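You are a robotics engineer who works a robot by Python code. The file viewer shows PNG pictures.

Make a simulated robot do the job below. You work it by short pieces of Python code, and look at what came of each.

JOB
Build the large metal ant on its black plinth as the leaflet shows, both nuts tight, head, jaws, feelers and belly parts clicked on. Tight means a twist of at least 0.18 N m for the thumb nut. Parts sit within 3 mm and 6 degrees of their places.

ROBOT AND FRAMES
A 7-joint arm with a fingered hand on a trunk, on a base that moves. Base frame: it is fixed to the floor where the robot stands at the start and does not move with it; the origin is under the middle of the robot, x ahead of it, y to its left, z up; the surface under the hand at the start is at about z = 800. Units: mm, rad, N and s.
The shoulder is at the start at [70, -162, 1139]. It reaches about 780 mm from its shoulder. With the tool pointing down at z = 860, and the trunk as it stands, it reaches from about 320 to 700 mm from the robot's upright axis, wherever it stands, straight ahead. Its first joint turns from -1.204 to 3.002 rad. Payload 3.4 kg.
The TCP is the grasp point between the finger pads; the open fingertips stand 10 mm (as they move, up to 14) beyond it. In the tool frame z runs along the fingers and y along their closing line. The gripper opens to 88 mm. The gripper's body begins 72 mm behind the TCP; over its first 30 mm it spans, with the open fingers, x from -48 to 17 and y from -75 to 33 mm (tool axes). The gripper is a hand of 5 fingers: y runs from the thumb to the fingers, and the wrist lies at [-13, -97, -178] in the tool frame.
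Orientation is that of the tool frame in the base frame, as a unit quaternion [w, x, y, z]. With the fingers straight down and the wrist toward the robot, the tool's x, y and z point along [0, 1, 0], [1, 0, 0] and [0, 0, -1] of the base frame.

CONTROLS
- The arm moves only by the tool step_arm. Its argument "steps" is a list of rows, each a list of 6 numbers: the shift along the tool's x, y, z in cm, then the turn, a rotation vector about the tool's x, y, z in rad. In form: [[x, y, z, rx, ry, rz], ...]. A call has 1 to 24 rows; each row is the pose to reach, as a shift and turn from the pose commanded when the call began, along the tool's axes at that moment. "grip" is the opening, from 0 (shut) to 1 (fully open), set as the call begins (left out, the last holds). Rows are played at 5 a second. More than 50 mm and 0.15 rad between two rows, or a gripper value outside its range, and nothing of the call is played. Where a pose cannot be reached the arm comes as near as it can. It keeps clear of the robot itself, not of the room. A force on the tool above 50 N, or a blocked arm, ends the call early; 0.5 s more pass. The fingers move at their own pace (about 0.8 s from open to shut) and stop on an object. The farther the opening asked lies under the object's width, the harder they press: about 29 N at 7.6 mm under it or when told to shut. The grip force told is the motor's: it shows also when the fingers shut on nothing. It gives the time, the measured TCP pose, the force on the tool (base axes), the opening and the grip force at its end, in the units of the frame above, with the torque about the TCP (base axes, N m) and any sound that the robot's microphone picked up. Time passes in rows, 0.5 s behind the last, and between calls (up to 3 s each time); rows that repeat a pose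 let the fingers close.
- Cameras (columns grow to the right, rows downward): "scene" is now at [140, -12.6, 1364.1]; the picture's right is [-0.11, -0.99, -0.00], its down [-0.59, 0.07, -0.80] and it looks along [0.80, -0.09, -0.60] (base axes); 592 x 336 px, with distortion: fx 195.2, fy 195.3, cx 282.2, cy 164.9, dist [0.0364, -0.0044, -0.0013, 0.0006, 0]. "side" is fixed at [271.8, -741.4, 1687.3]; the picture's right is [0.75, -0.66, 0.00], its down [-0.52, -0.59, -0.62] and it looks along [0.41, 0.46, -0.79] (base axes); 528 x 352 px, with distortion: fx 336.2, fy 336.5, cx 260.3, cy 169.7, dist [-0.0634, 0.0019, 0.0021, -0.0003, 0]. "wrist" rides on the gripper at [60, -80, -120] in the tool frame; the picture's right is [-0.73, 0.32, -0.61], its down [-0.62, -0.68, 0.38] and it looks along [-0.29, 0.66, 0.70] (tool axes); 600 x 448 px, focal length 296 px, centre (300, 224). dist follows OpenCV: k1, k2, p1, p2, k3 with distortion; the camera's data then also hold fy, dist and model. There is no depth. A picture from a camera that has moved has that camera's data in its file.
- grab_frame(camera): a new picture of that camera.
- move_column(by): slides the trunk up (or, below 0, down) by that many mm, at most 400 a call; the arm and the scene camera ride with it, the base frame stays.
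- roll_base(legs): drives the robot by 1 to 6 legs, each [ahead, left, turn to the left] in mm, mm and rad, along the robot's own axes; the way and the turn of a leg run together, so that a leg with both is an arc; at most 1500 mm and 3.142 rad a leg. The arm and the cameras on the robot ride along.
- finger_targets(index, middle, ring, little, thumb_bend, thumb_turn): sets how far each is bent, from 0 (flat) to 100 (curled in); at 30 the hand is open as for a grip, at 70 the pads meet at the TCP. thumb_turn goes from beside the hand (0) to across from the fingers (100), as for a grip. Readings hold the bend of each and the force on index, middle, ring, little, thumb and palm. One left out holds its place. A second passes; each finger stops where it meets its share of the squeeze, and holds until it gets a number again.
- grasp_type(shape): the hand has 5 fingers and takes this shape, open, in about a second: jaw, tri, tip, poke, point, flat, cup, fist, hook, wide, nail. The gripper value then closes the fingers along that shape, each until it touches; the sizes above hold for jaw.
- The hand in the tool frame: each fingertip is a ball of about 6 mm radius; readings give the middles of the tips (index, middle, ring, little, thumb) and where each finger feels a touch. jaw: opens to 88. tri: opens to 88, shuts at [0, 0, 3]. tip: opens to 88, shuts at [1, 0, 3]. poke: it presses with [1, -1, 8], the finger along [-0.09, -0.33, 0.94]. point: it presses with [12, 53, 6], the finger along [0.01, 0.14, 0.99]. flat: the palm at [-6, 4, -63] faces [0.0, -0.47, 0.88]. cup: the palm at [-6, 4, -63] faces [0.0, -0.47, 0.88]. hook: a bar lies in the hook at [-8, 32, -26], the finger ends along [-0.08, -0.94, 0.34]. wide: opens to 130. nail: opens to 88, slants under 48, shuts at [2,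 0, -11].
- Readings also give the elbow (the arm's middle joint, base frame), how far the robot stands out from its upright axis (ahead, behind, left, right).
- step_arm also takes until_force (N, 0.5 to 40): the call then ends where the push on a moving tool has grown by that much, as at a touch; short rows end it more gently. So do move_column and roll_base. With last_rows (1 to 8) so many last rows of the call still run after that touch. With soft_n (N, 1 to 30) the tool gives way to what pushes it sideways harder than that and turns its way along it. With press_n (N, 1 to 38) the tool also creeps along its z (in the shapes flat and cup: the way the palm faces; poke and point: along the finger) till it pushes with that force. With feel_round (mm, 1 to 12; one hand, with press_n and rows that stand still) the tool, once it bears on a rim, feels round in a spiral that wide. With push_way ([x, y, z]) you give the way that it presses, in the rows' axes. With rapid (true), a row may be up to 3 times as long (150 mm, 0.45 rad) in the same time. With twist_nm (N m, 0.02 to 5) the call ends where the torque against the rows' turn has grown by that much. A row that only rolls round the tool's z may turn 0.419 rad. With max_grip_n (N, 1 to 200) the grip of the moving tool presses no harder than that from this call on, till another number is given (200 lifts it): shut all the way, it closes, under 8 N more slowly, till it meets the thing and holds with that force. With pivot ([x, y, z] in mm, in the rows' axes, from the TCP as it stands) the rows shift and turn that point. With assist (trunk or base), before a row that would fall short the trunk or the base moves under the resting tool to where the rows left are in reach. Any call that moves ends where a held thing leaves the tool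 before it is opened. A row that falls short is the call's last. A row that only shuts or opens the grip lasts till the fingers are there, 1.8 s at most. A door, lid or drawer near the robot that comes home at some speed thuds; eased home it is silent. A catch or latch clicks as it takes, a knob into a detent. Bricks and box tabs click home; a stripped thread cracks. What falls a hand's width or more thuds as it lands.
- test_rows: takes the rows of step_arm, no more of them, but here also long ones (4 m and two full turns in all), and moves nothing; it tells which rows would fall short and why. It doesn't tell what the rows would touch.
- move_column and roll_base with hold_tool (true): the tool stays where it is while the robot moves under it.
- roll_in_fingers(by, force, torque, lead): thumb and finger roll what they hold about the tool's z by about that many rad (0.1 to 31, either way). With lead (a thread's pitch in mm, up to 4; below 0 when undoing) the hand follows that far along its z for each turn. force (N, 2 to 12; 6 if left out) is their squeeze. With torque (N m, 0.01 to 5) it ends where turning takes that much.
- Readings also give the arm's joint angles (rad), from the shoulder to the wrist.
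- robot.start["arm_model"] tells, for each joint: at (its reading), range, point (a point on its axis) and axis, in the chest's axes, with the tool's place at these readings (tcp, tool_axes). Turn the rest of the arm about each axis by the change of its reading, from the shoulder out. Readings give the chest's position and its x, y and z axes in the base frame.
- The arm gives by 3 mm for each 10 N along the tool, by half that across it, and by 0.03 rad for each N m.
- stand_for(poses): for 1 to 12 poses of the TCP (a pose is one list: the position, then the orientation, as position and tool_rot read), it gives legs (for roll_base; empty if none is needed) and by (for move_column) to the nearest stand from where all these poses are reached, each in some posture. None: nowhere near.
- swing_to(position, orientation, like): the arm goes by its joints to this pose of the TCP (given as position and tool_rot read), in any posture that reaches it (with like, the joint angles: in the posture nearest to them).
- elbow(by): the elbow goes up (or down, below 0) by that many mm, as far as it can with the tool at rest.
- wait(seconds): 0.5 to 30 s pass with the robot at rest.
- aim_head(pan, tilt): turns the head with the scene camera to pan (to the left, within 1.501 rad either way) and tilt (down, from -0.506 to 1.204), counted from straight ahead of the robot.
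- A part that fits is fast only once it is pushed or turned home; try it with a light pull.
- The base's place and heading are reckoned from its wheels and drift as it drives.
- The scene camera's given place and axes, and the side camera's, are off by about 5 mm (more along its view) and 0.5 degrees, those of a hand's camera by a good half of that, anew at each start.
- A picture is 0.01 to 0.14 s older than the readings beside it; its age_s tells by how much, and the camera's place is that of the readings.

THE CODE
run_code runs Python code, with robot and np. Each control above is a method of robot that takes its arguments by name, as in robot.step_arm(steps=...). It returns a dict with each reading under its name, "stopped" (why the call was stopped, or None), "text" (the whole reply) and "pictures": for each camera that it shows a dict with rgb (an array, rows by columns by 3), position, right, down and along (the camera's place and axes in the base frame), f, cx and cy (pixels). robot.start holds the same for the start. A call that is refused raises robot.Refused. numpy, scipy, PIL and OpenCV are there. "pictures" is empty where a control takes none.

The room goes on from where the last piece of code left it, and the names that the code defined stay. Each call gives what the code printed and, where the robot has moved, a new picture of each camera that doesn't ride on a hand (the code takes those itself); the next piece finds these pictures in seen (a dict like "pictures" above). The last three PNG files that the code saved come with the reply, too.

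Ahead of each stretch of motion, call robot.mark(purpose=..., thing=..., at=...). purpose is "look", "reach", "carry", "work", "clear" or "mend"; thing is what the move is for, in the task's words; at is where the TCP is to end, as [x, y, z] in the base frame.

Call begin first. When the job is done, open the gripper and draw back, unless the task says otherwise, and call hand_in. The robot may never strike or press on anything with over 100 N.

Request:
begin()

```text
The code runs in /workdir/runs/start0.
time_s: 0.0
position: [472.1, -277.2, 1102.2]
tool_rot: [0.0, 0.707, 0.707, 0.0]
force: [-0.1, 0.4, 0.6]
ft_torque: [0.01, -0.03, -0.04]
gripper_width: 87.9
finger_force: 0.0
shape: jaw
bend: [30.0, 30.0, 30.0, 30.0, 30.0, 97.0]
finger forces: [0.1, 0.0, 0.0, 0.0, 0.1, 0.0]
fingertips: [[5.3, 49.2, 2.2], [-9.3, 49.8, 2.9], [-23.0, 49.5, 0.0], [-35.7, 48.1, -15.6], [0.2, -50.8, 0.4]]
joint angles: [-0.187, 2.356, 0.18, 1.995, 1.845, -0.674, 0.709]
elbow: [138.9, -374.7, 1354.0]
trunk travel left (down, up): [-625.0, 315.0]
robot x, y, heading: [4.2, -2.5, -0.0]
stands out: [537.0, 261.0, 261.0, 455.0]
chest position: [0.5, -2.0, 1138.6]
chest axes: [[1.0, 0.0, -0.0003], [0.0, 1.0, 0.002], [0.0003, -0.002, 1.0]]
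head pan, tilt: [-0.11, 0.637]
at 0 s; pictures: scene, side
```

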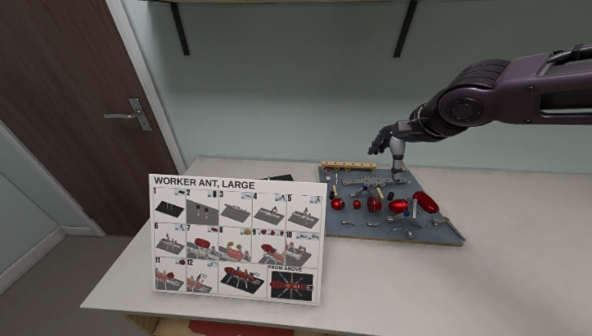

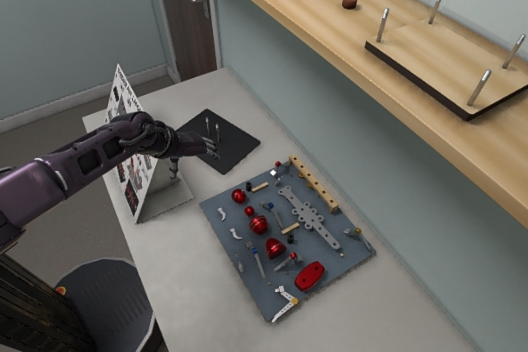

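```python
from PIL import Image
import cv2, os
print(robot.start.keys())
print(robot.start["text"] if "text" in robot.start else "")
P=robot.start["pictures"]
for k,v in P.items():
    print(k,{a:(b if a!='rgb' else b.shape) for a,b in v.items()})
def save(img,name,crop=None,s=1):
    if crop is not None:
        x0,y0,x1,y1=crop
        img=img[y0:y1,x0:x1]
    if s!=1: img=cv2.resize(img,None,fx=s,fy=s,interpolation=cv2.INTER_CUBIC)
    Image.fromarray(img).save(name)
save(P['scene']['rgb'],'a.png',(140,165,340,315),6)
save(P['side']['rgb'],'b.png',(170,95,390,335),5)
print(robot.start['arm_model'])
print(os.getcwd(), os.listdir('.'))
```

```text
dict_keys(['stopped', 'text', 'time_s', 'position', 'tool_rot', 'force', 'ft_torque', 'gripper_width', 'finger_force', 'shape', 'bend', 'finger forces', 'fingertips', 'joint angles', 'elbow', 'trunk travel left (down, up)', 'robot x, y, heading', 'stands out', 'chest position', 'chest axes', 'head pan, tilt', 'pictures', 'arm_model'])
time_s: 0.0
position: [472.1, -277.2, 1102.2]
tool_rot: [0.0, 0.707, 0.707, 0.0]
force: [-0.1, 0.4, 0.6]
ft_torque: [0.01, -0.03, -0.04]
gripper_width: 87.9
finger_force: 0.0
shape: jaw
bend: [30.0, 30.0, 30.0, 30.0, 30.0, 97.0]
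finger forces: [0.1, 0.0, 0.0, 0.0, 0.1, 0.0]
fingertips: [[5.3, 49.2, 2.2], [-9.3, 49.8, 2.9], [-23.0, 49.5, 0.0], [-35.7, 48.1, -15.6], [0.2, -50.8, 0.4]]
joint angles: [-0.187, 2.356, 0.18, 1.995, 1.845, -0.674, 0.709]
elbow: [138.9, -374.7, 1354.0]
trunk travel left (down, up): [-625.0, 315.0]
robot x, y, heading: [4.2, -2.5, -0.0]
stands out: [537.0, 261.0, 261.0, 455.0]
chest position: [0.5, -2.0, 1138.6]
chest axes: [[1.0, 0.0, -0.0003], [0.0, 1.0, 0.002], [0.0003, -0.002, 1.0]]
head pan, tilt: [-0.11, 0.637]
scene {'position': array([ 140. ,  -12.6, 1364.1]), 'right': array([-0.1105, -0.9939, -0.0019]), 'down': array([-0.5914,  0.0673, -0.8036]), 'along': array([ 0.7988, -0.0877, -0.5952]), 'f': 195.2, 'cx': 282.2, 'cy': 164.9, 'fy': 195.3, 'dist': array([ 0.0364, -0.0044, -0.0013,  0.0006,  0.    ]), 'model': 'radial', 'age_s': 0.019, 'rgb': (336, 592, 3)}
wrist {'position': array([ 392.5, -217.6, 1221.8]), 'right': array([ 0.3231, -0.726 ,  0.6071]), 'down': array([-0.6812, -0.6237, -0.3833]), 'along': array([ 0.6569, -0.2896, -0.6961]), 'f': 296.3, 'cx': 300.0, 'cy': 224.0, 'age_s': 0.04, 'rgb': (448, 600, 3)}
side {'position': array([ 271.8, -741.4, 1687.3]), 'right': array([ 0.752 , -0.6592,  0.    ]), 'down': array([-0.5187, -0.5918, -0.617 ]), 'along': array([ 0.4067,  0.464 , -0.7869]), 'f': 336.2, 'cx': 260.3, 'cy': 169.7, 'fy': 336.5, 'dist': array([-0.0634,  0.0019,  0.0021, -0.0003,  0.    ]), 'model': 'radial', 'age_s': 0.042, 'rgb': (352, 528, 3)}
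{'at': [-0.18727, 2.35585, 0.17942, 1.99439, 1.84446, -0.6737, 0.7086], 'range': [[-1.15192, 2.96706], [-0.40143, 2.56563], [-2.56563, 2.56563], [0.03491, 2.51327], [-2.86234, 2.86234], [-1.41372, 1.41372], [-3.00197, 3.00197]], 'point': [[69.7, -92.9, 0.2], [69.7, -159.4, 0.3], [81.8, -224.9, 64.8], [138.5, -373.9, 213.6], [224.4, -357.0, 202.6], [375.1, -285.1, 142.3], [408.2, -285.2, 98.4]], 'axis': [[0.0, -1.0, 0.002], [-0.9826, 0.0004, 0.186], [0.1314, -0.706, 0.6959], [-0.0458, 0.6969, 0.7157], [0.8488, 0.405, -0.34], [0.5196, -0.7582, 0.394], [0.6021, -0.0023, -0.7984]], 'slides': [False, False, False, False, False, False, False], 'tcp': [472.0, -273.0, -35.6], 'tool_axes': [[0.0, 1.0, -0.0029], [1.0, 0.0, 0.0004], [0.0004, -0.0029, -1.0]]}
/workdir/runs/start0 ['now.json', '.link', '.new', 'a.png', '.mark', '.shown', 'printed.txt', 'pics', 'b.png']
at 0 s; pictures: a.png, b.png
```

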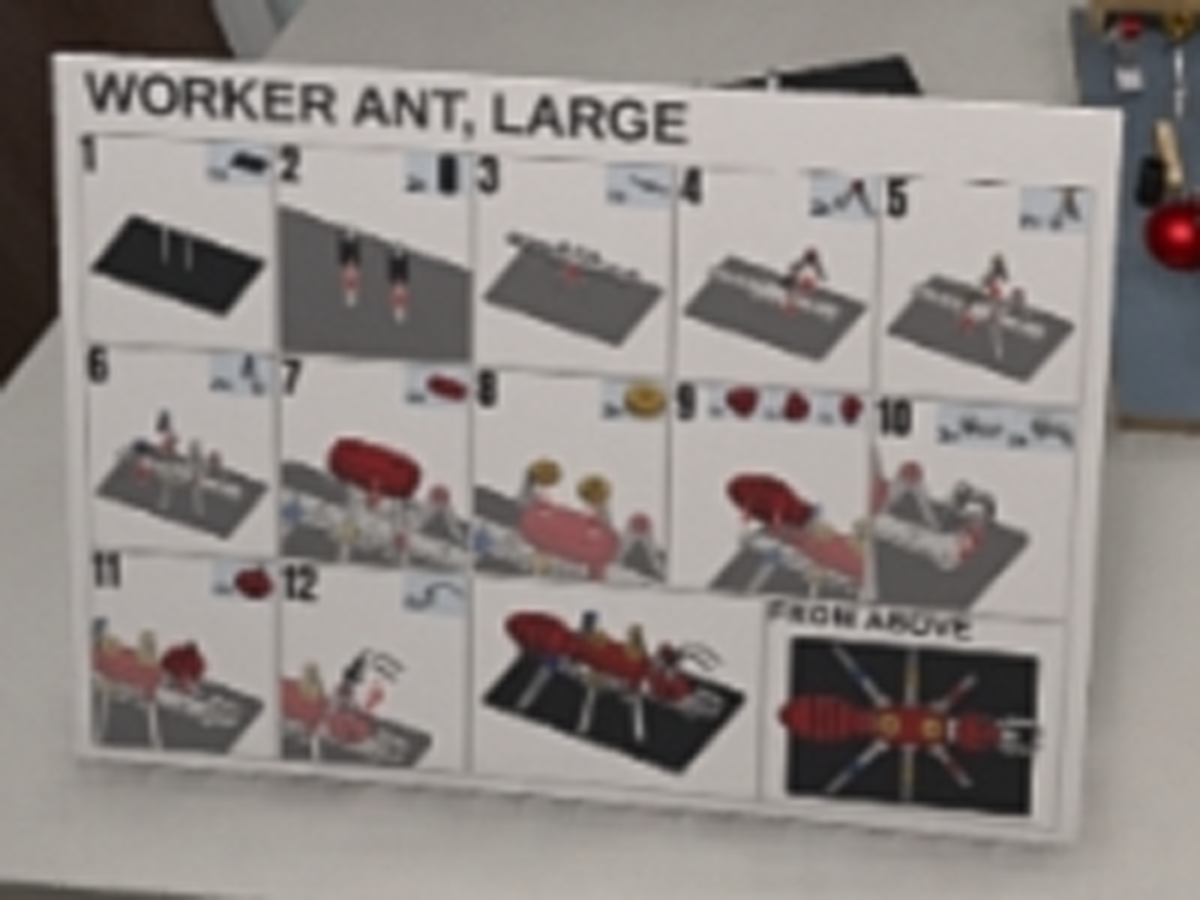

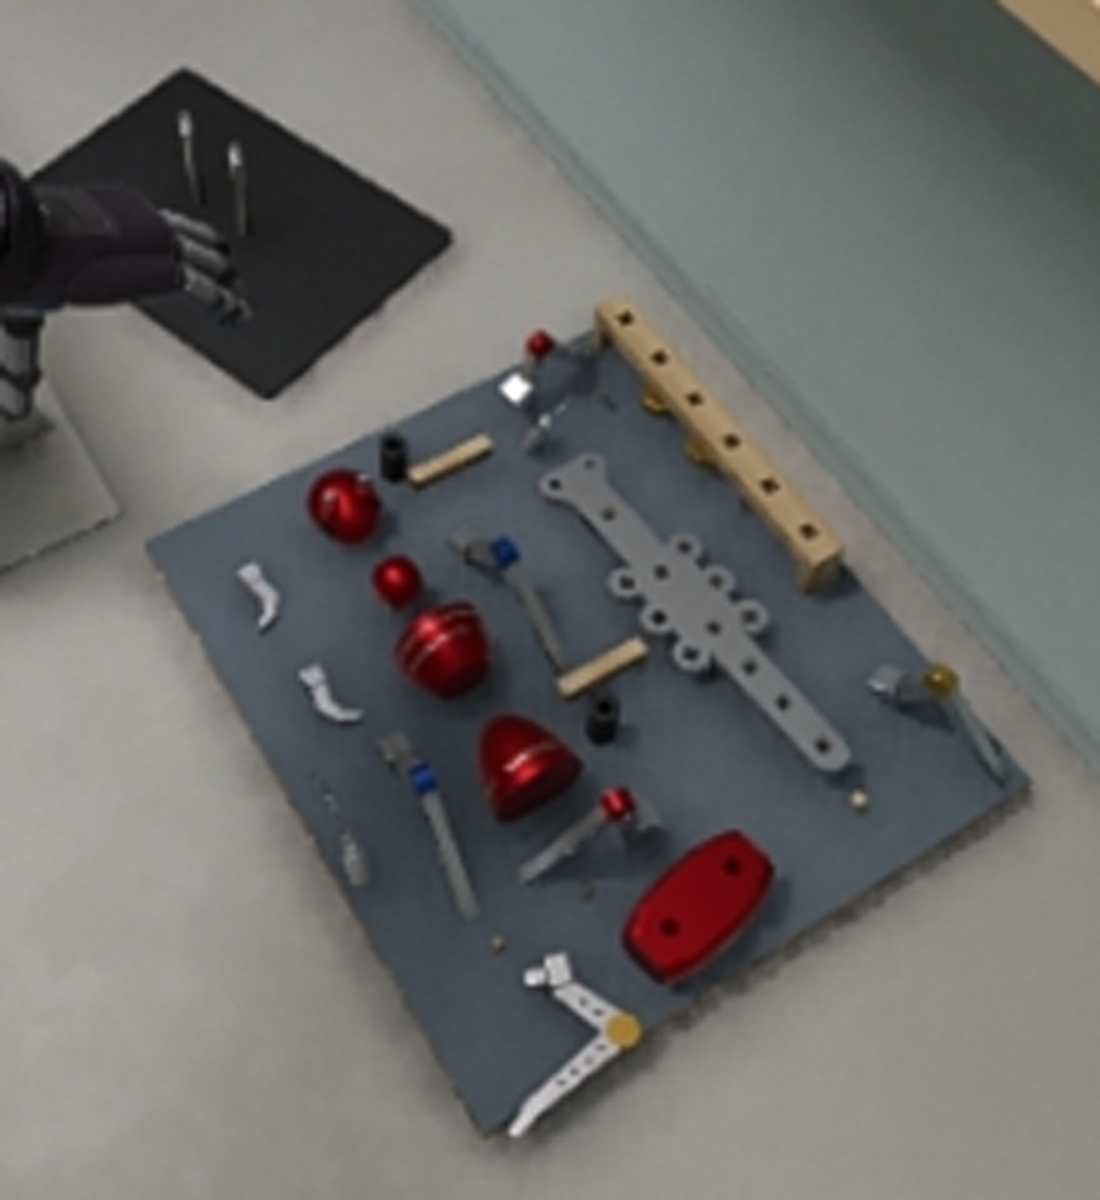

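```python
save(P['wrist']['rgb'],'a.png',None,2)
save(P['scene']['rgb'],'b.png',(310,150,480,255),7)
save(P['side']['rgb'],'c.png',(80,50,280,240),5)
print(os.listdir('pics'))
```

```text
['001_scene.png', '000_scene.png', '000_wrist.json', '000_scene.json', '001_side.png', '001_side.json', '000_wrist.png', '000_side.json', '001_scene.json', '000_side.png']
at 0 s; pictures: a.png, b.png, c.png
```

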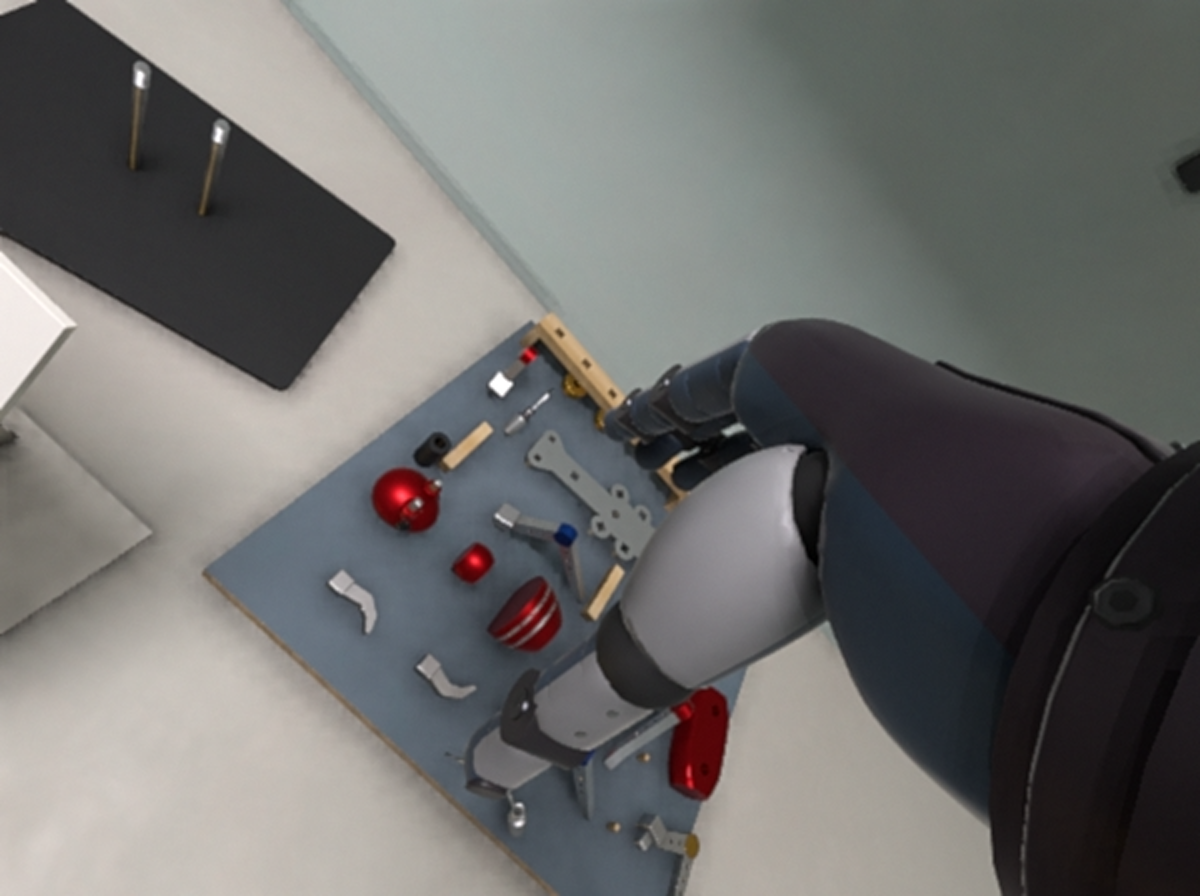

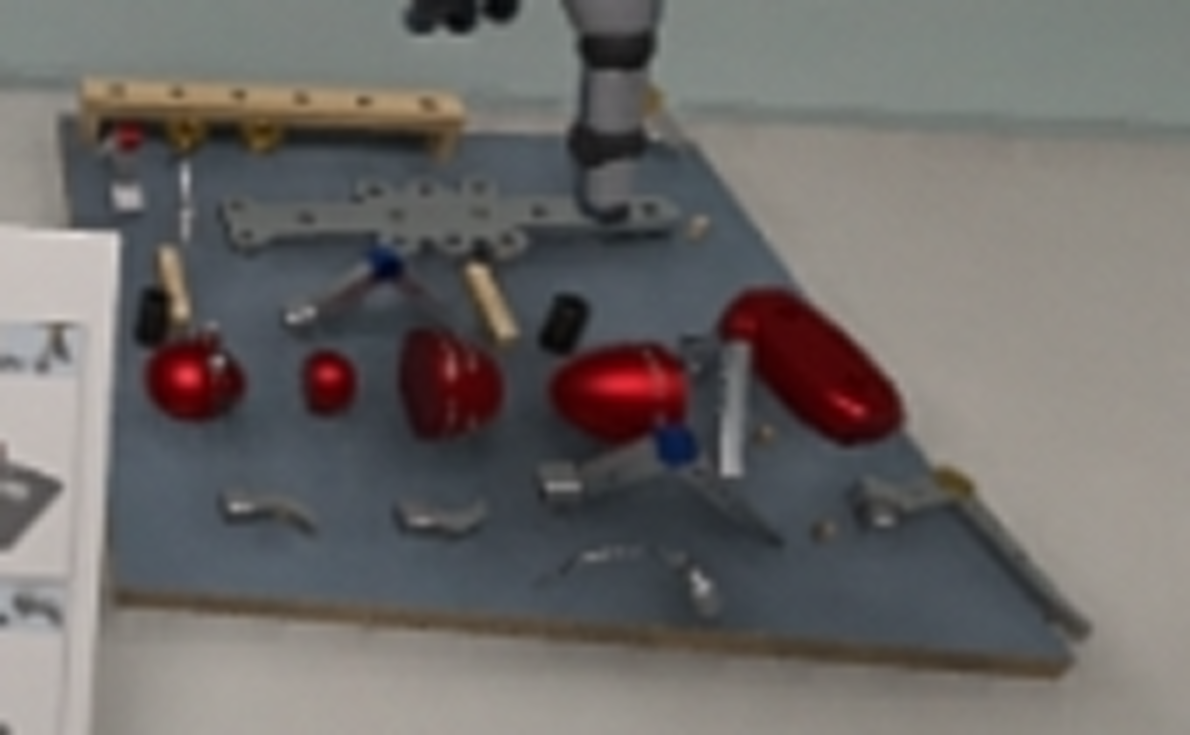

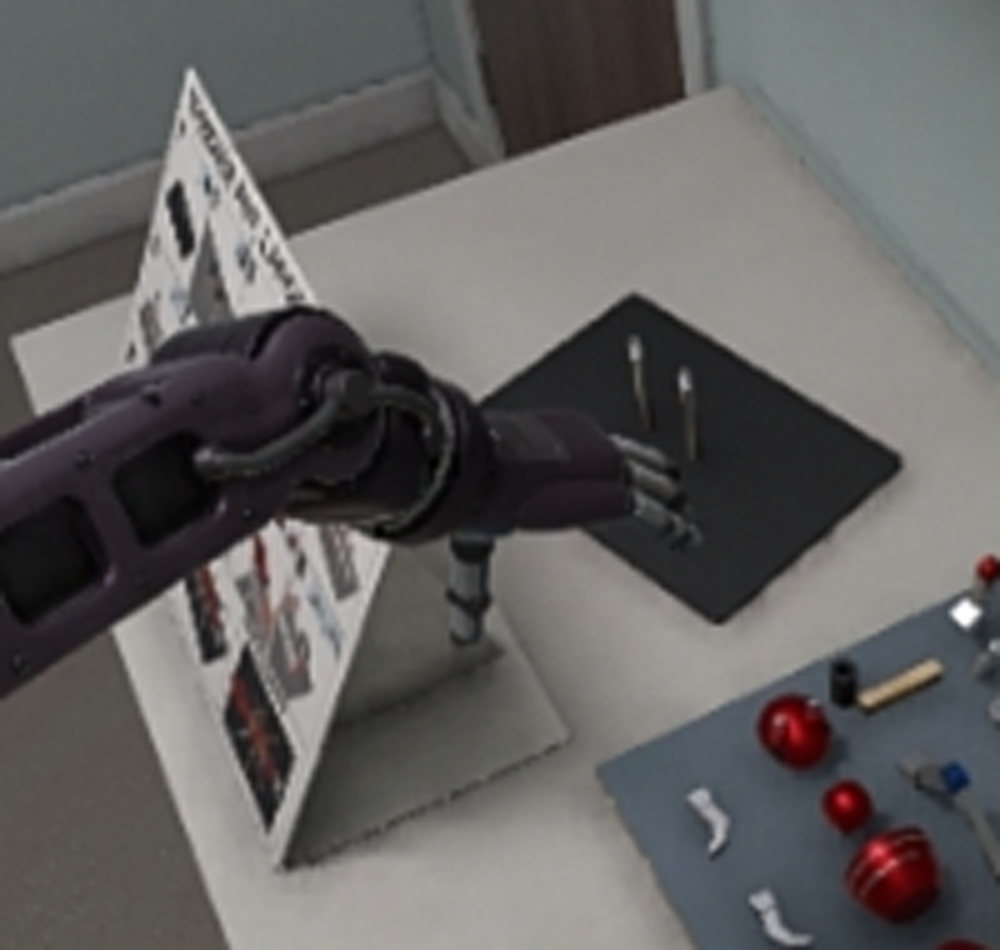

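```python
from scipy.spatial.transform import Rotation as Rot
def Kd(c):
    K=np.array([[c['f'],0,c['cx']],[0,c.get('fy',c['f']),c['cy']],[0,0,1.]])
    return K,np.array(c.get('dist',np.zeros(5)),float)
def camR(c):
    R=np.array([c['right'],c['down'],c['along']],float).T
    u,s,vt=np.linalg.svd(R); return u@vt
def ray(c,u,v):
    K,d=Kd(c)
    p=cv2.undistortPoints(np.array([[[u,v]]],float),K,d)[0,0]
    r=camR(c)@np.array([p[0],p[1],1]); return np.array(c['position'],float),r/np.linalg.norm(r)
def onz(c,u,v,z):
    o,r=ray(c,u,v); return o+r*(z-o[2])/r[2]
def proj(c,X):
    X=np.atleast_2d(np.array(X,float))
    K,d=Kd(c); Xc=(X-np.array(c['position']))@camR(c)
    p,_=cv2.projectPoints(Xc,np.zeros(3),np.zeros(3),K,d); return p[:,0,:].squeeze()
def tri(*obs):
    A=np.zeros((3,3));b=np.zeros(3);rs=[]
    for c,u,v in obs:
        o,r=ray(c,u,v);M=np.eye(3)-np.outer(r,r);A+=M;b+=M@o;rs.append((o,M))
    X=np.linalg.solve(A,b)
    return X.round(1),[round(float(np.linalg.norm(M@(X-o))),1) for o,M in rs]
np.set_printoptions(suppress=True,precision=2,linewidth=150)
S,W,D=P['scene'],P['wrist'],P['side']
def up(x,y,x0,y0,s): return ((x+.5)/s-.5+x0,(y+.5)/s-.5+y0)
d=lambda x,y:(D,*up(x,y,170,95,5)); w=lambda x,y:(W,*up(x,y,0,0,2)); s=lambda x,y:(S,*up(x,y,310,150,7))
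print('rod1 top',tri(d(185,115),w(141,66)))
print('rod2 top',tri(d(235,147),w(220,125)))
print('rod1 bot',tri(d(198,203),w(133,168)))
print('rod2 bot',tri(d(243,235),w(203,214)))
print('plinth',tri(d(185,68),w(60,-3)),tri(d(453,237),w(396,243)),tri(d(270,399),w(285,391)))
print('tray',tri(d(147,545),w(204,572),s(112,592)),tri(d(485,1135),s(1072,660)),tri(d(1030,780),s(690,145)))
print('head',tri(d(345,507),w(405,500),s(190,380)))
print('spacer',tri(d(393,443),w(439,441),s(155,295)),tri(d(604,707),s(570,302)))
print('rack',tri(d(626,318),w(560,333),s(116,91)),tri(d(808,530),s(428,104)))
print('spine',tri(d(590,464),w(552,439),s(237,207)),tri(d(822,745),s(650,210)))
c=lambda x,y:(D,*up(x,y,80,50,5)); l=lambda x,y:(S,*up(x,y,140,165,6))
print('leaflet',tri(c(190,68),l(52,54)),tri(c(280,865),l(1080,840)), tri(l(1122,108),w(75,325)))
```

```text
rod1 top (array([696.6,  24.8, 889.5]), [1.7, 1.7])
rod2 top (array([705.3, -21.1, 886.2]), [1.4, 1.4])
rod1 bot (array([695.2,  23.9, 804.1]), [1.8, 1.8])
rod2 bot (array([699.7, -25.5, 806.9]), [2.0, 2.0])
plinth (array([769.4, 144.2, 810.4]), [1.8, 1.8]) (array([ 813.8, -122.9,  802.7]), [2.2, 2.2]) (array([ 628.4, -150.3,  797.8]), [1.8, 1.8])
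tray (array([ 498.9, -194. ,  803.1]), [1.3, 0.6, 1.9]) (array([ 423.8, -592. ,  808.6]), [0.3, 0.3]) (array([ 778.6, -655.5,  809.9]), [0.5, 0.5])
head (array([ 602.8, -263.3,  823.2]), [2.6, 1.0, 2.2])
spacer (array([ 648. , -256. ,  841.8]), [2.6, 1.4, 1.8]) (array([ 619.3, -472.7,  842.1]), [1.6, 1.6])
rack (array([ 821.6, -284.9,  850.9]), [1.8, 1.1, 1.3]) (array([ 785.6, -473.5,  851.9]), [0.7, 0.7])
spine (array([ 739.6, -338.7,  819.8]), [1.5, 1.9, 0.9]) (array([ 695.5, -567.3,  833.7]), [0.1, 0.1])
leaflet (array([ 538.4,  262.9, 1064.2]), [3.6, 3.6]) (array([ 315.1, -122.9,  800.7]), [0.2, 0.2]) (array([ 463.2, -150.8, 1063.5]), [0.6, 0.6])
at 0 s; pictures: none, as the robot has not moved
```

```python
import time
for p in [(80,305),(200,316),(300,327),(188,158),(470,170),(590,175),(400,335)]:
    print(p,onz(S,*p,800))
for p in [(82,118),(227,67),(150,290),(160,350),(400,270),(470,345)]:
    print('side',p,onz(D,*p,800))
save(S['rgb'],'a.png',None,2.5)
save(D['rgb'],'b.png',None,2.5)
AM=robot.start['arm_model']
def fk(q,chest=None,axes=None):
    pts=[np.array(p,float) for p in AM['point']]; ax=[np.array(a,float)/np.linalg.norm(a) for a in AM['axis']]
    R=np.eye(3);t=np.zeros(3);out=[];axs=[]
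    for i in range(7):
        p=R@pts[i]+t;a=R@ax[i];out.append(p);axs.append(a)
        Ri=Rot.from_rotvec(a*(q[i]-AM['at'][i])).as_matrix()
        R=Ri@R;t=Ri@(t-p)+p
    T=R@np.array(AM['tcp'])+t; Rt=R@np.array(AM['tool_axes']).T
    out=np.array(out);axs=np.array(axs)
    if chest is not None:
        C=np.array(axes).T
        return out@C.T+chest,C@T+chest,C@Rt,axs@C.T
    return out,T,Rt,axs
r=robot.start
print(fk(r['joint angles'],np.array(r['chest position']),r['chest axes'])[:3])
```

```text
(80, 305) [385.69 453.32 800.  ]
(200, 316) [325.72 162.33 800.  ]
(300, 327) [278.77 -67.36 800.  ]
(188, 158) [1008.82  371.95  800.  ]
(470, 170) [ 760.37 -938.    800.  ]
(590, 175) [  673.05 -1389.5    800.  ]
(400, 335) [ 243.64 -282.97  800.  ]
side (82, 118) [376.54 434.31 800.  ]
side (227, 67) [1002.08  316.76  800.  ]
side (150, 290) [ 244.55 -329.46  800.  ]
side (160, 350) [ 187.86 -472.12  800.  ]
side (400, 270) [ 789.06 -735.3   800.  ]
side (470, 345) [ 758.58 -968.23  800.  ]
(array([[  70.2 ,  -94.9 , 1138.59],
       [  70.2 , -161.4 , 1138.56],
       [  82.3 , -227.02, 1202.94],
       [ 139.01, -376.28, 1351.47],
       [ 224.9 , -359.29, 1340.5 ],
       [ 375.53, -287.14, 1280.33],
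       [ 408.61, -287.13, 1236.41]]), array([ 472.34, -274.58, 1102.41]), array([[-0.,  1., -0.],
       [ 1.,  0., -0.],
       [-0., -0., -1.]]))
at 0 s; pictures: a.png, b.png
```

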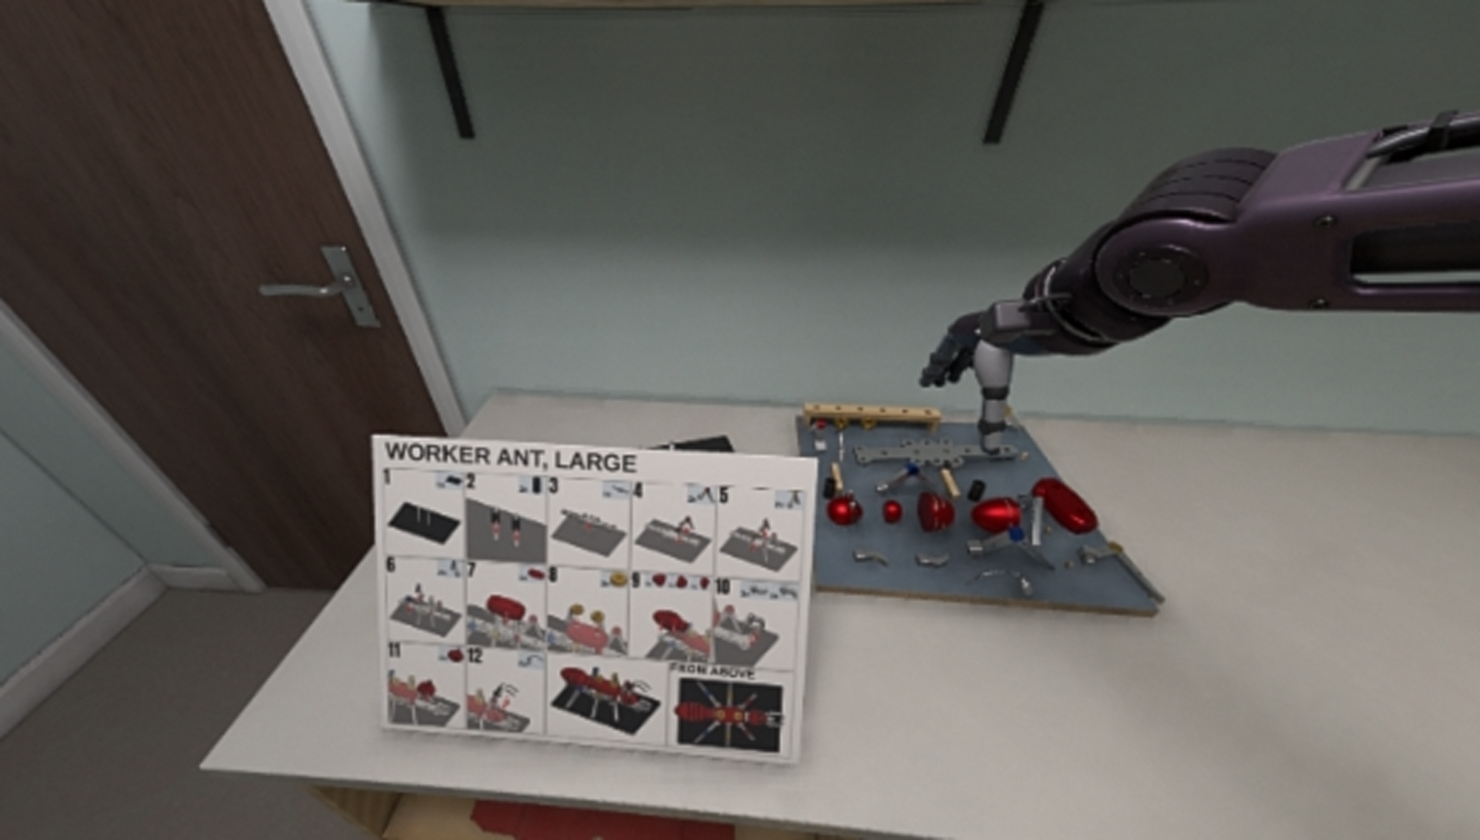

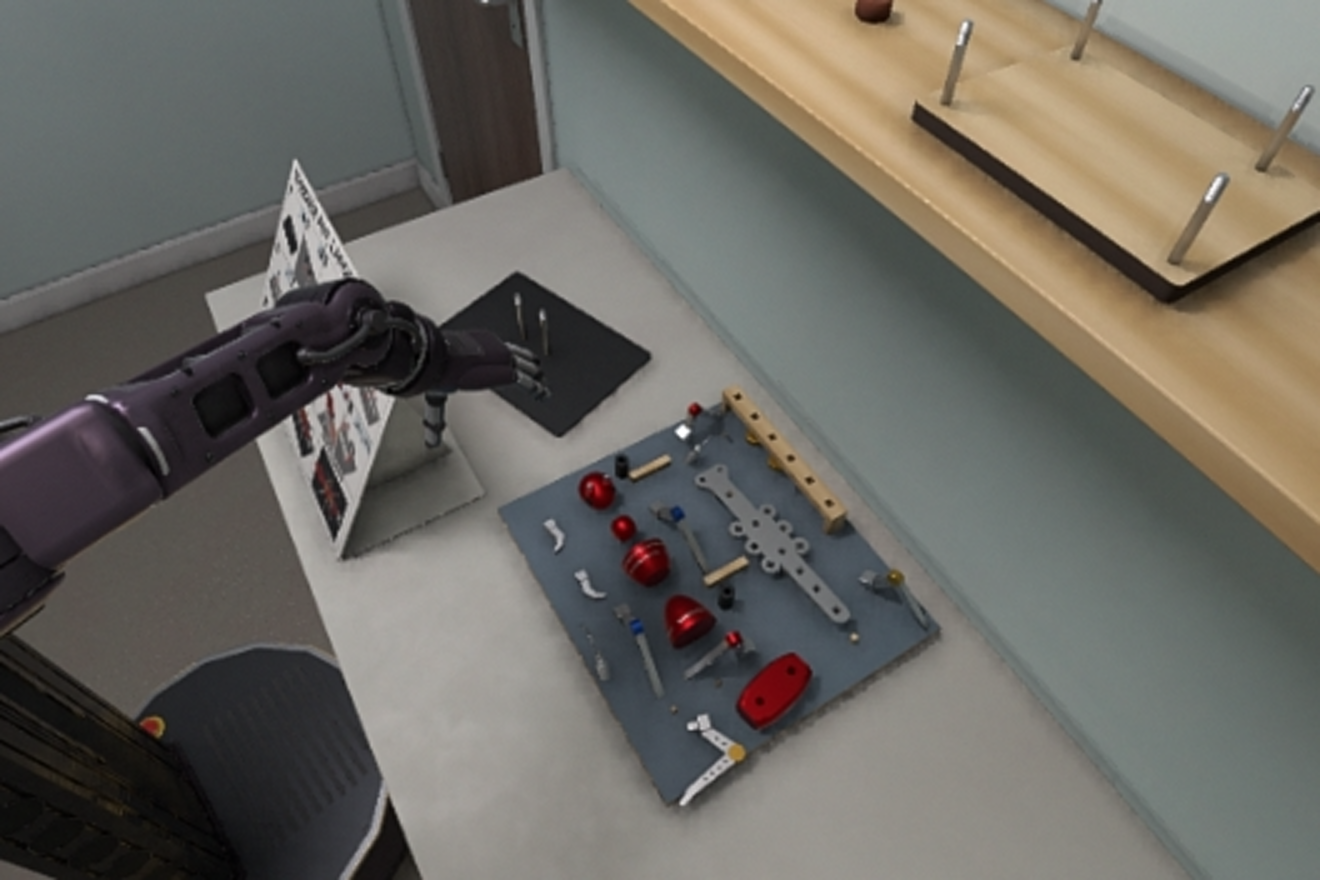

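```python
LOG=[]
ST={'r':robot.start}
def rec(r,tag=''):
    ST['r']=r; LOG.append((tag,{k:v for k,v in r.items() if k!='pictures'})); return r
robot.mark(purpose="look",thing="room for the base under the table",at=[472,-277,1102])
r=rec(robot.aim_head(pan=-0.45,tilt=1.1))
print(r['text']); print(r['pictures'].keys())
g=robot.grab_frame(camera='scene'); print(g.keys())
S2=g['pictures']['scene']
save(S2['rgb'],'a.png',None,2.5)
```

```text
time_s: 1.3
position: [471.9, -277.4, 1102.6]
tool_rot: [0.0, 0.707, 0.707, 0.0]
force: [-0.5, -0.1, -0.1]
ft_torque: [0.05, 0.02, -0.02]
gripper_width: 87.9
finger_force: 0.1
shape: jaw
bend: [30.0, 30.0, 30.0, 30.0, 30.0, 97.0]
finger forces: [0.0, 0.0, 0.0, 0.0, 0.0, 0.0]
fingertips: [[5.3, 49.2, 2.2], [-9.3, 49.8, 2.9], [-23.0, 49.5, 0.0], [-35.7, 48.1, -15.6], [0.2, -50.8, 0.4]]
joint angles: [-0.187, 2.354, 0.18, 1.993, 1.847, -0.675, 0.707]
elbow: [139.1, -374.5, 1355.2]
trunk travel left (down, up): [-625.0, 315.0]
robot x, y, heading: [4.2, -2.5, -0.0]
stands out: [536.0, 261.0, 261.0, 455.0]
chest position: [0.5, -2.1, 1138.6]
chest axes: [[1.0, 0.0, -0.0003], [0.0, 1.0, 0.002], [0.0003, -0.002, 1.0]]
head pan, tilt: [-0.45, 1.1]
dict_keys([])
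dict_keys(['stopped', 'text', 'taken', 'pictures'])
at 1 s; pictures: scene, side, a.png
```

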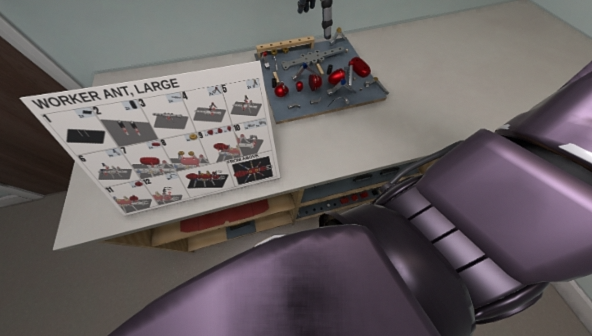

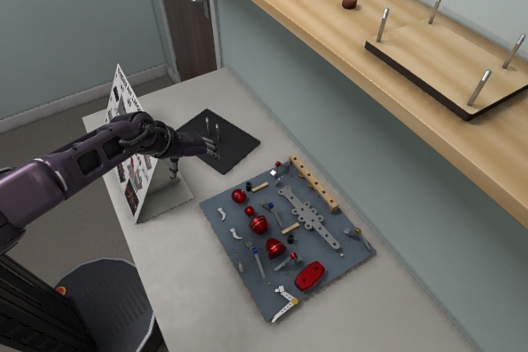

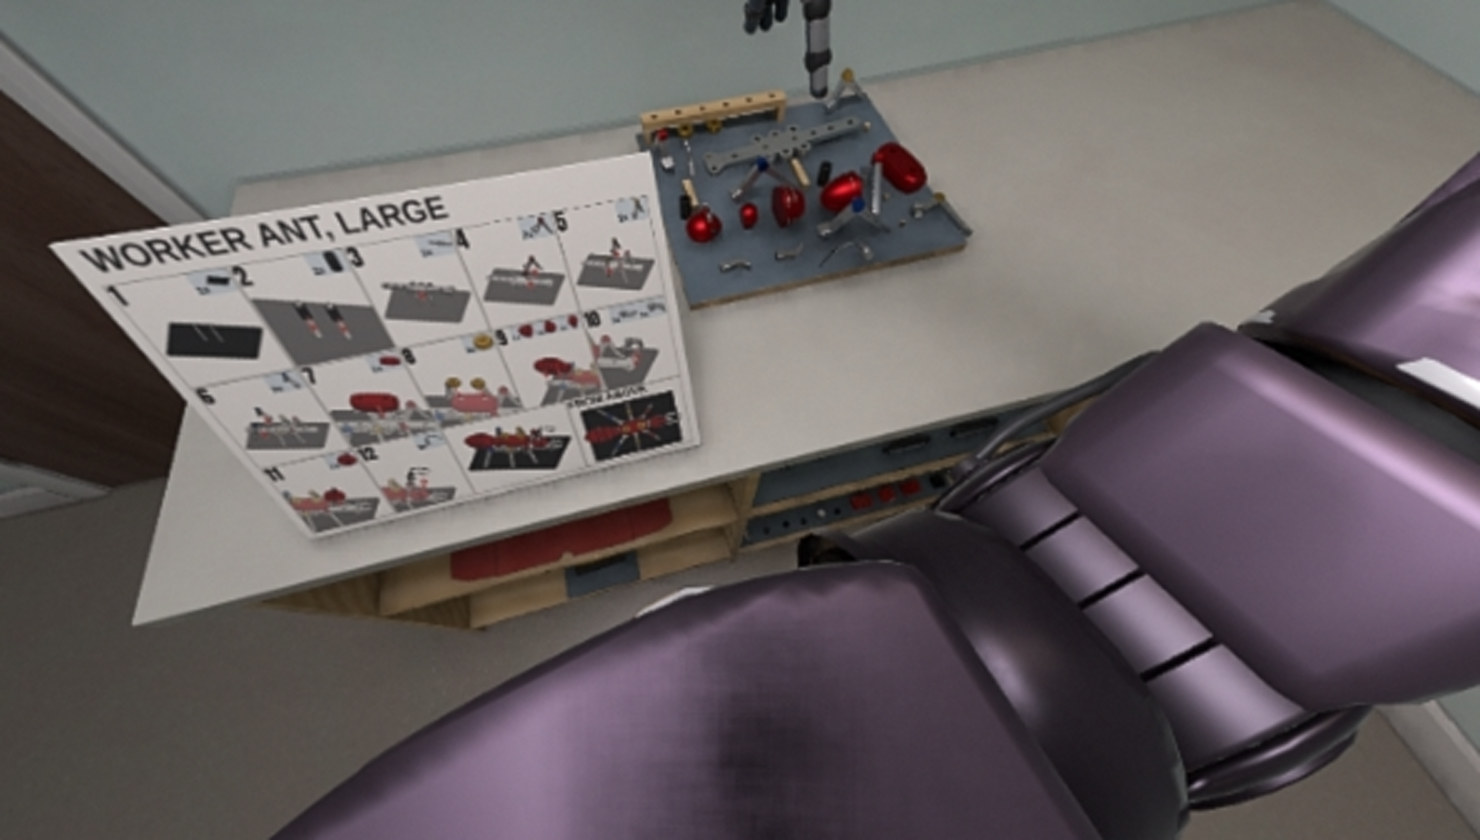

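```python
th=np.radians(-10.7); U=np.array([np.cos(th),np.sin(th),0]); V=np.array([-np.sin(th),np.cos(th),0]); Z=np.array([0,0,1.])
def uvz(X): X=np.array(X); return np.array([X@U,X@V,X[2]])
for nm,p,zs in [('corner',(481,629),[0,50,100]),('div',(735,561),[0,50,100]),('edge',(133,625),[800]),('edge',(700,473),[800]),('edge',(1000,403),[800]),('back',(240,180),[800]),('back',(1295,2),[800]),('panel top',(262,603),[770,700])]:
    for z in zs: print(nm,z,uvz(onz(S2,*up(*p,0,0,2.5),z)))
print(uvz(tri((S2,*up(381,612,0,0,2.5)),(S,*up(385,838,0,0,2.5)))[0]))
save(S2['rgb'],'a.png',(90,160,420,260),4)
save(seen['side']['rgb'],'b.png',(0,220,220,352),5)
```

```text
corner 0 [332.48 509.08   0.  ]
corner 50 [324.2  489.53  50.  ]
corner 100 [315.92 469.98 100.  ]
div 0 [ 322.15 -142.86    0.  ]
div 50 [ 314.26 -137.86   50.  ]
div 100 [ 306.36 -132.86  100.  ]
edge 800 [294.4  513.57 800.  ]
edge 800 [299.48 -52.26 800.  ]
edge 800 [ 291.72 -425.07  800.  ]
back 800 [945.21 507.84 800.  ]
back 800 [  926.98 -1396.96   800.  ]
panel top 770 [292.28 424.36 770.  ]
panel top 700 [314.84 478.89 700.  ]
[304.56 440.2  539.3 ]
at 1 s; pictures: a.png, b.png
```

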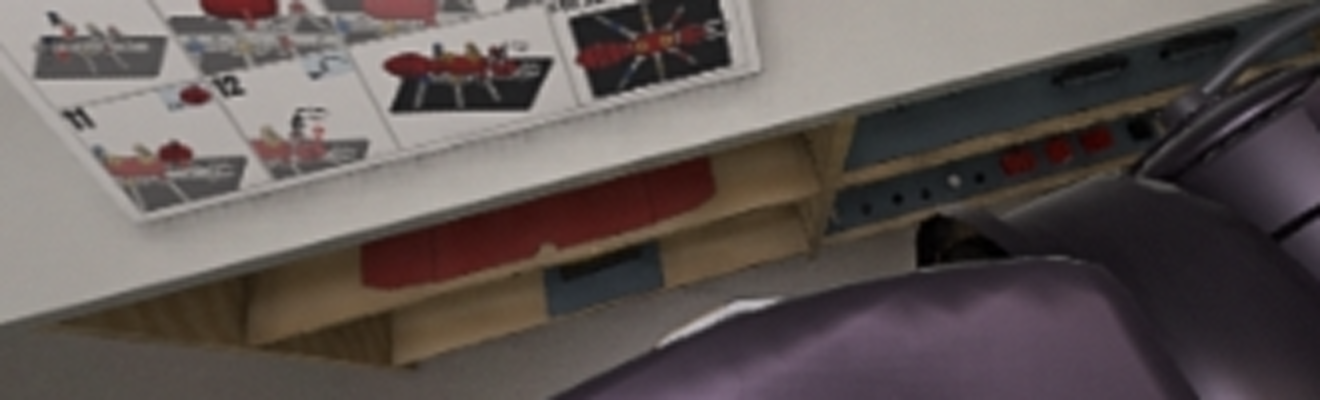

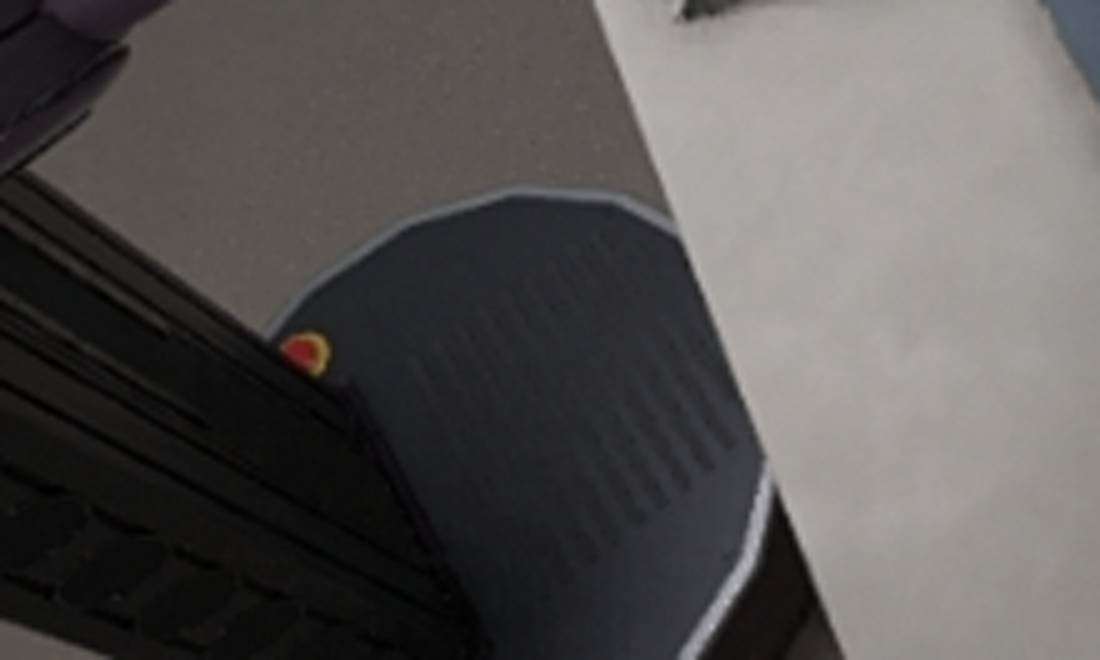

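```python
lib=r'''
from scipy.spatial.transform import Slerp
from scipy.ndimage import gaussian_filter1d
def q2R(q): return Rot.from_quat([q[1],q[2],q[3],q[0]]).as_matrix()
def R2q(R):
    q=Rot.from_matrix(R).as_quat(); return [float(q[3]),float(q[0]),float(q[1]),float(q[2])]
R0=np.array([[0,1,0],[1,0,0],[0,0,-1.]])
def Rz(deg): return Rot.from_euler('z',deg,degrees=True).as_matrix()
def ori(yaw,pitch=0,roll=0):
    # yaw: heading of tool y (deg, base); pitch>0: fingers lean ahead; roll>0: fingers lean to the left
    return Rz(yaw)@Rot.from_euler('y',-pitch,degrees=True).as_matrix()@Rot.from_euler('x',roll,degrees=True).as_matrix()@R0
def unori(R):
    e=Rot.from_matrix(R@R0.T).as_euler('ZYX',degrees=True); return np.array([e[0],-e[1],e[2]])
def pose():
    r=ST['r']; return np.array(r['position'],float),q2R(r['tool_rot'])
def path(wps,v=40,w=0.12,rnd=25,start=None,acc=3):
    p0,Rs=start if start is not None else pose()
    Ps=[p0];Rr=[Rs]
    for wp in wps:
        Ps.append(np.array(wp[0],float)); Rr.append(Rr[-1] if wp[1] is None else wp[1])
    Ps=np.array(Ps); rots=Rot.from_matrix(np.array(Rr))
    vs=[wp[2] if len(wp)>2 else v for wp in wps]
    L=[max(np.linalg.norm(Ps[i+1]-Ps[i])/vs[i],(rots[i].inv()*rots[i+1]).magnitude()/w,1e-3) for i in range(len(wps))]
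    s=np.r_[0,np.cumsum(L)]; T=s[-1]
    # box filter in time rounds corners and eases in and out
    N=int(np.ceil(T+acc-1)); N=max(N,1); k=(N-acc+1)/T if N>acc-1 else None
    out=[]; sl=Slerp(s,rots); wd=acc-1
    if k is None: wd=0;k=N/T
    for i in range(1,N+1):
        ts=np.clip((i-np.linspace(0,wd,21))/k,0,T)
        pp=np.array([np.interp(ts,s,Ps[:,j]) for j in range(3)]).mean(1)
        out.append((pp,sl(ts).mean().as_matrix()))
    return out
def rows_of(pl,start=None):
    p0,Rs=start if start is not None else pose()
    return [[float(x) for x in np.r_[Rs.T@(p-p0)/10,Rot.from_matrix(Rs.T@R).as_rotvec()]] for p,R in pl]
def brief(r):
    p=np.array(r['position']);
    print('t',r['time_s'],'pos',p,'ypr',unori(q2R(r['tool_rot'])),'F',r['force'],'T',r['ft_torque'],'w',r['gripper_width'],'ff',r['finger_force'],r['finger forces'],'q',r['joint angles'],'stopped:',r['stopped'])
    known=('time_s','position','tool_rot','force:','ft_torque','gripper_width','finger_force','shape','bend','finger forces','fingertips','joint angles','elbow','trunk travel','robot x','stands out','chest ','head pan')
    for ln in r['text'].split('\n'):
        if not ln.startswith(known): print('   >',ln)
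def go(wps,v=40,w=0.12,acc=3,hold=0,quiet=False,**kw):
    st=pose(); pl=path(wps,v,w,start=st,acc=acc); pl+= [pl[-1]]*hold
    n=int(np.ceil(len(pl)/24)); m=int(np.ceil(len(pl)/n))
    for i in range(n):
        ch=pl[i*m:(i+1)*m]
        r=rec(robot.step_arm(steps=rows_of(ch,st),**kw)); st=ch[-1]; kw.pop('grip',None)
        if r['stopped']: break
    if not quiet: brief(r); print('   err',np.array(r['position'])-pl[-1][0])
    return r
def test(wps,**kw):
    r=robot.test_rows(steps=rows_of([(np.array(p,float),R) for p,R in wps])); print(r['text']); return r
PICS={}
def shot(name,cam='wrist'):
    c=robot.grab_frame(camera=cam)['pictures'][cam]; c['r']={k:v for k,v in ST['r'].items() if k!='pictures'}; PICS[name]=c; return c
def tb(u,v,z): return u*U+v*V+z*Z
CAM=np.array([60,-80,-120.])
'''
open('lib1.py','w').write(lib); exec(lib)
PICS.update(S0=S,W0=W,D0=D,S1=S2)
Lc=tb(406,148,933); Ln=-0.87*U+0.493*Z; Lup=0.493*U+0.87*Z
RA=ori(-10.7+8,22); 
for vv in (10,170):
    cam=tb(406,vv,933)+Ln*225-Lup*0
    pA=cam-RA@CAM; print(pA,uvz(pA),'wrist',pA+RA@[-13,-97,-178],'clear',min((pA+RA@np.array(t)-Lc)@Ln for t in [[20,62,9],[-48,62,9]]))
    r=test([(np.array([330,-260,1100]),ori(-5,10)),(pA,RA)])
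print(r.keys())
```

```text
[324.62 -94.76 962.63] [336.57 -32.84 962.63] wrist [ 167.56 -100.36 1091.33] clear 24.107914638174176
would fall short: row 1, 2 (row 1: joint 4 at its end (1 is at the shoulder); short by 31.0 mm and 0.035 rad; the last pose is in reach with the trunk moved by 200.0 mm; with assist the robot looks for a place from which the rows are in reach)
fingertips at the last pose, as now bent (base frame): [[371.0, -91.0, 979.0], [372.0, -105.0, 978.0], [370.0, -119.0, 981.0], [362.0, -131.0, 995.0], [279.0, -91.0, 943.0]]
[354.33  62.46 962.63] [336.57 127.16 962.63] wrist [ 197.27   56.85 1091.33] clear 24.107914638174112
would fall short: row 1, 2 (row 1: joint 4 at its end (1 is at the shoulder); short by 31.0 mm and 0.035 rad; the last pose is in reach with the trunk moved by -50.0 mm; with assist the robot looks for a place from which the rows are in reach)
fingertips at the last pose, as now bent (base frame): [[401.0, 67.0, 979.0], [402.0, 52.0, 978.0], [400.0, 39.0, 981.0], [392.0, 26.0, 995.0], [309.0, 66.0, 943.0]]
dict_keys(['stopped', 'text', 'would fall short', 'fingertips at the last pose, as now bent (base frame)', 'pictures'])
at 1 s; pictures: scene, side
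```

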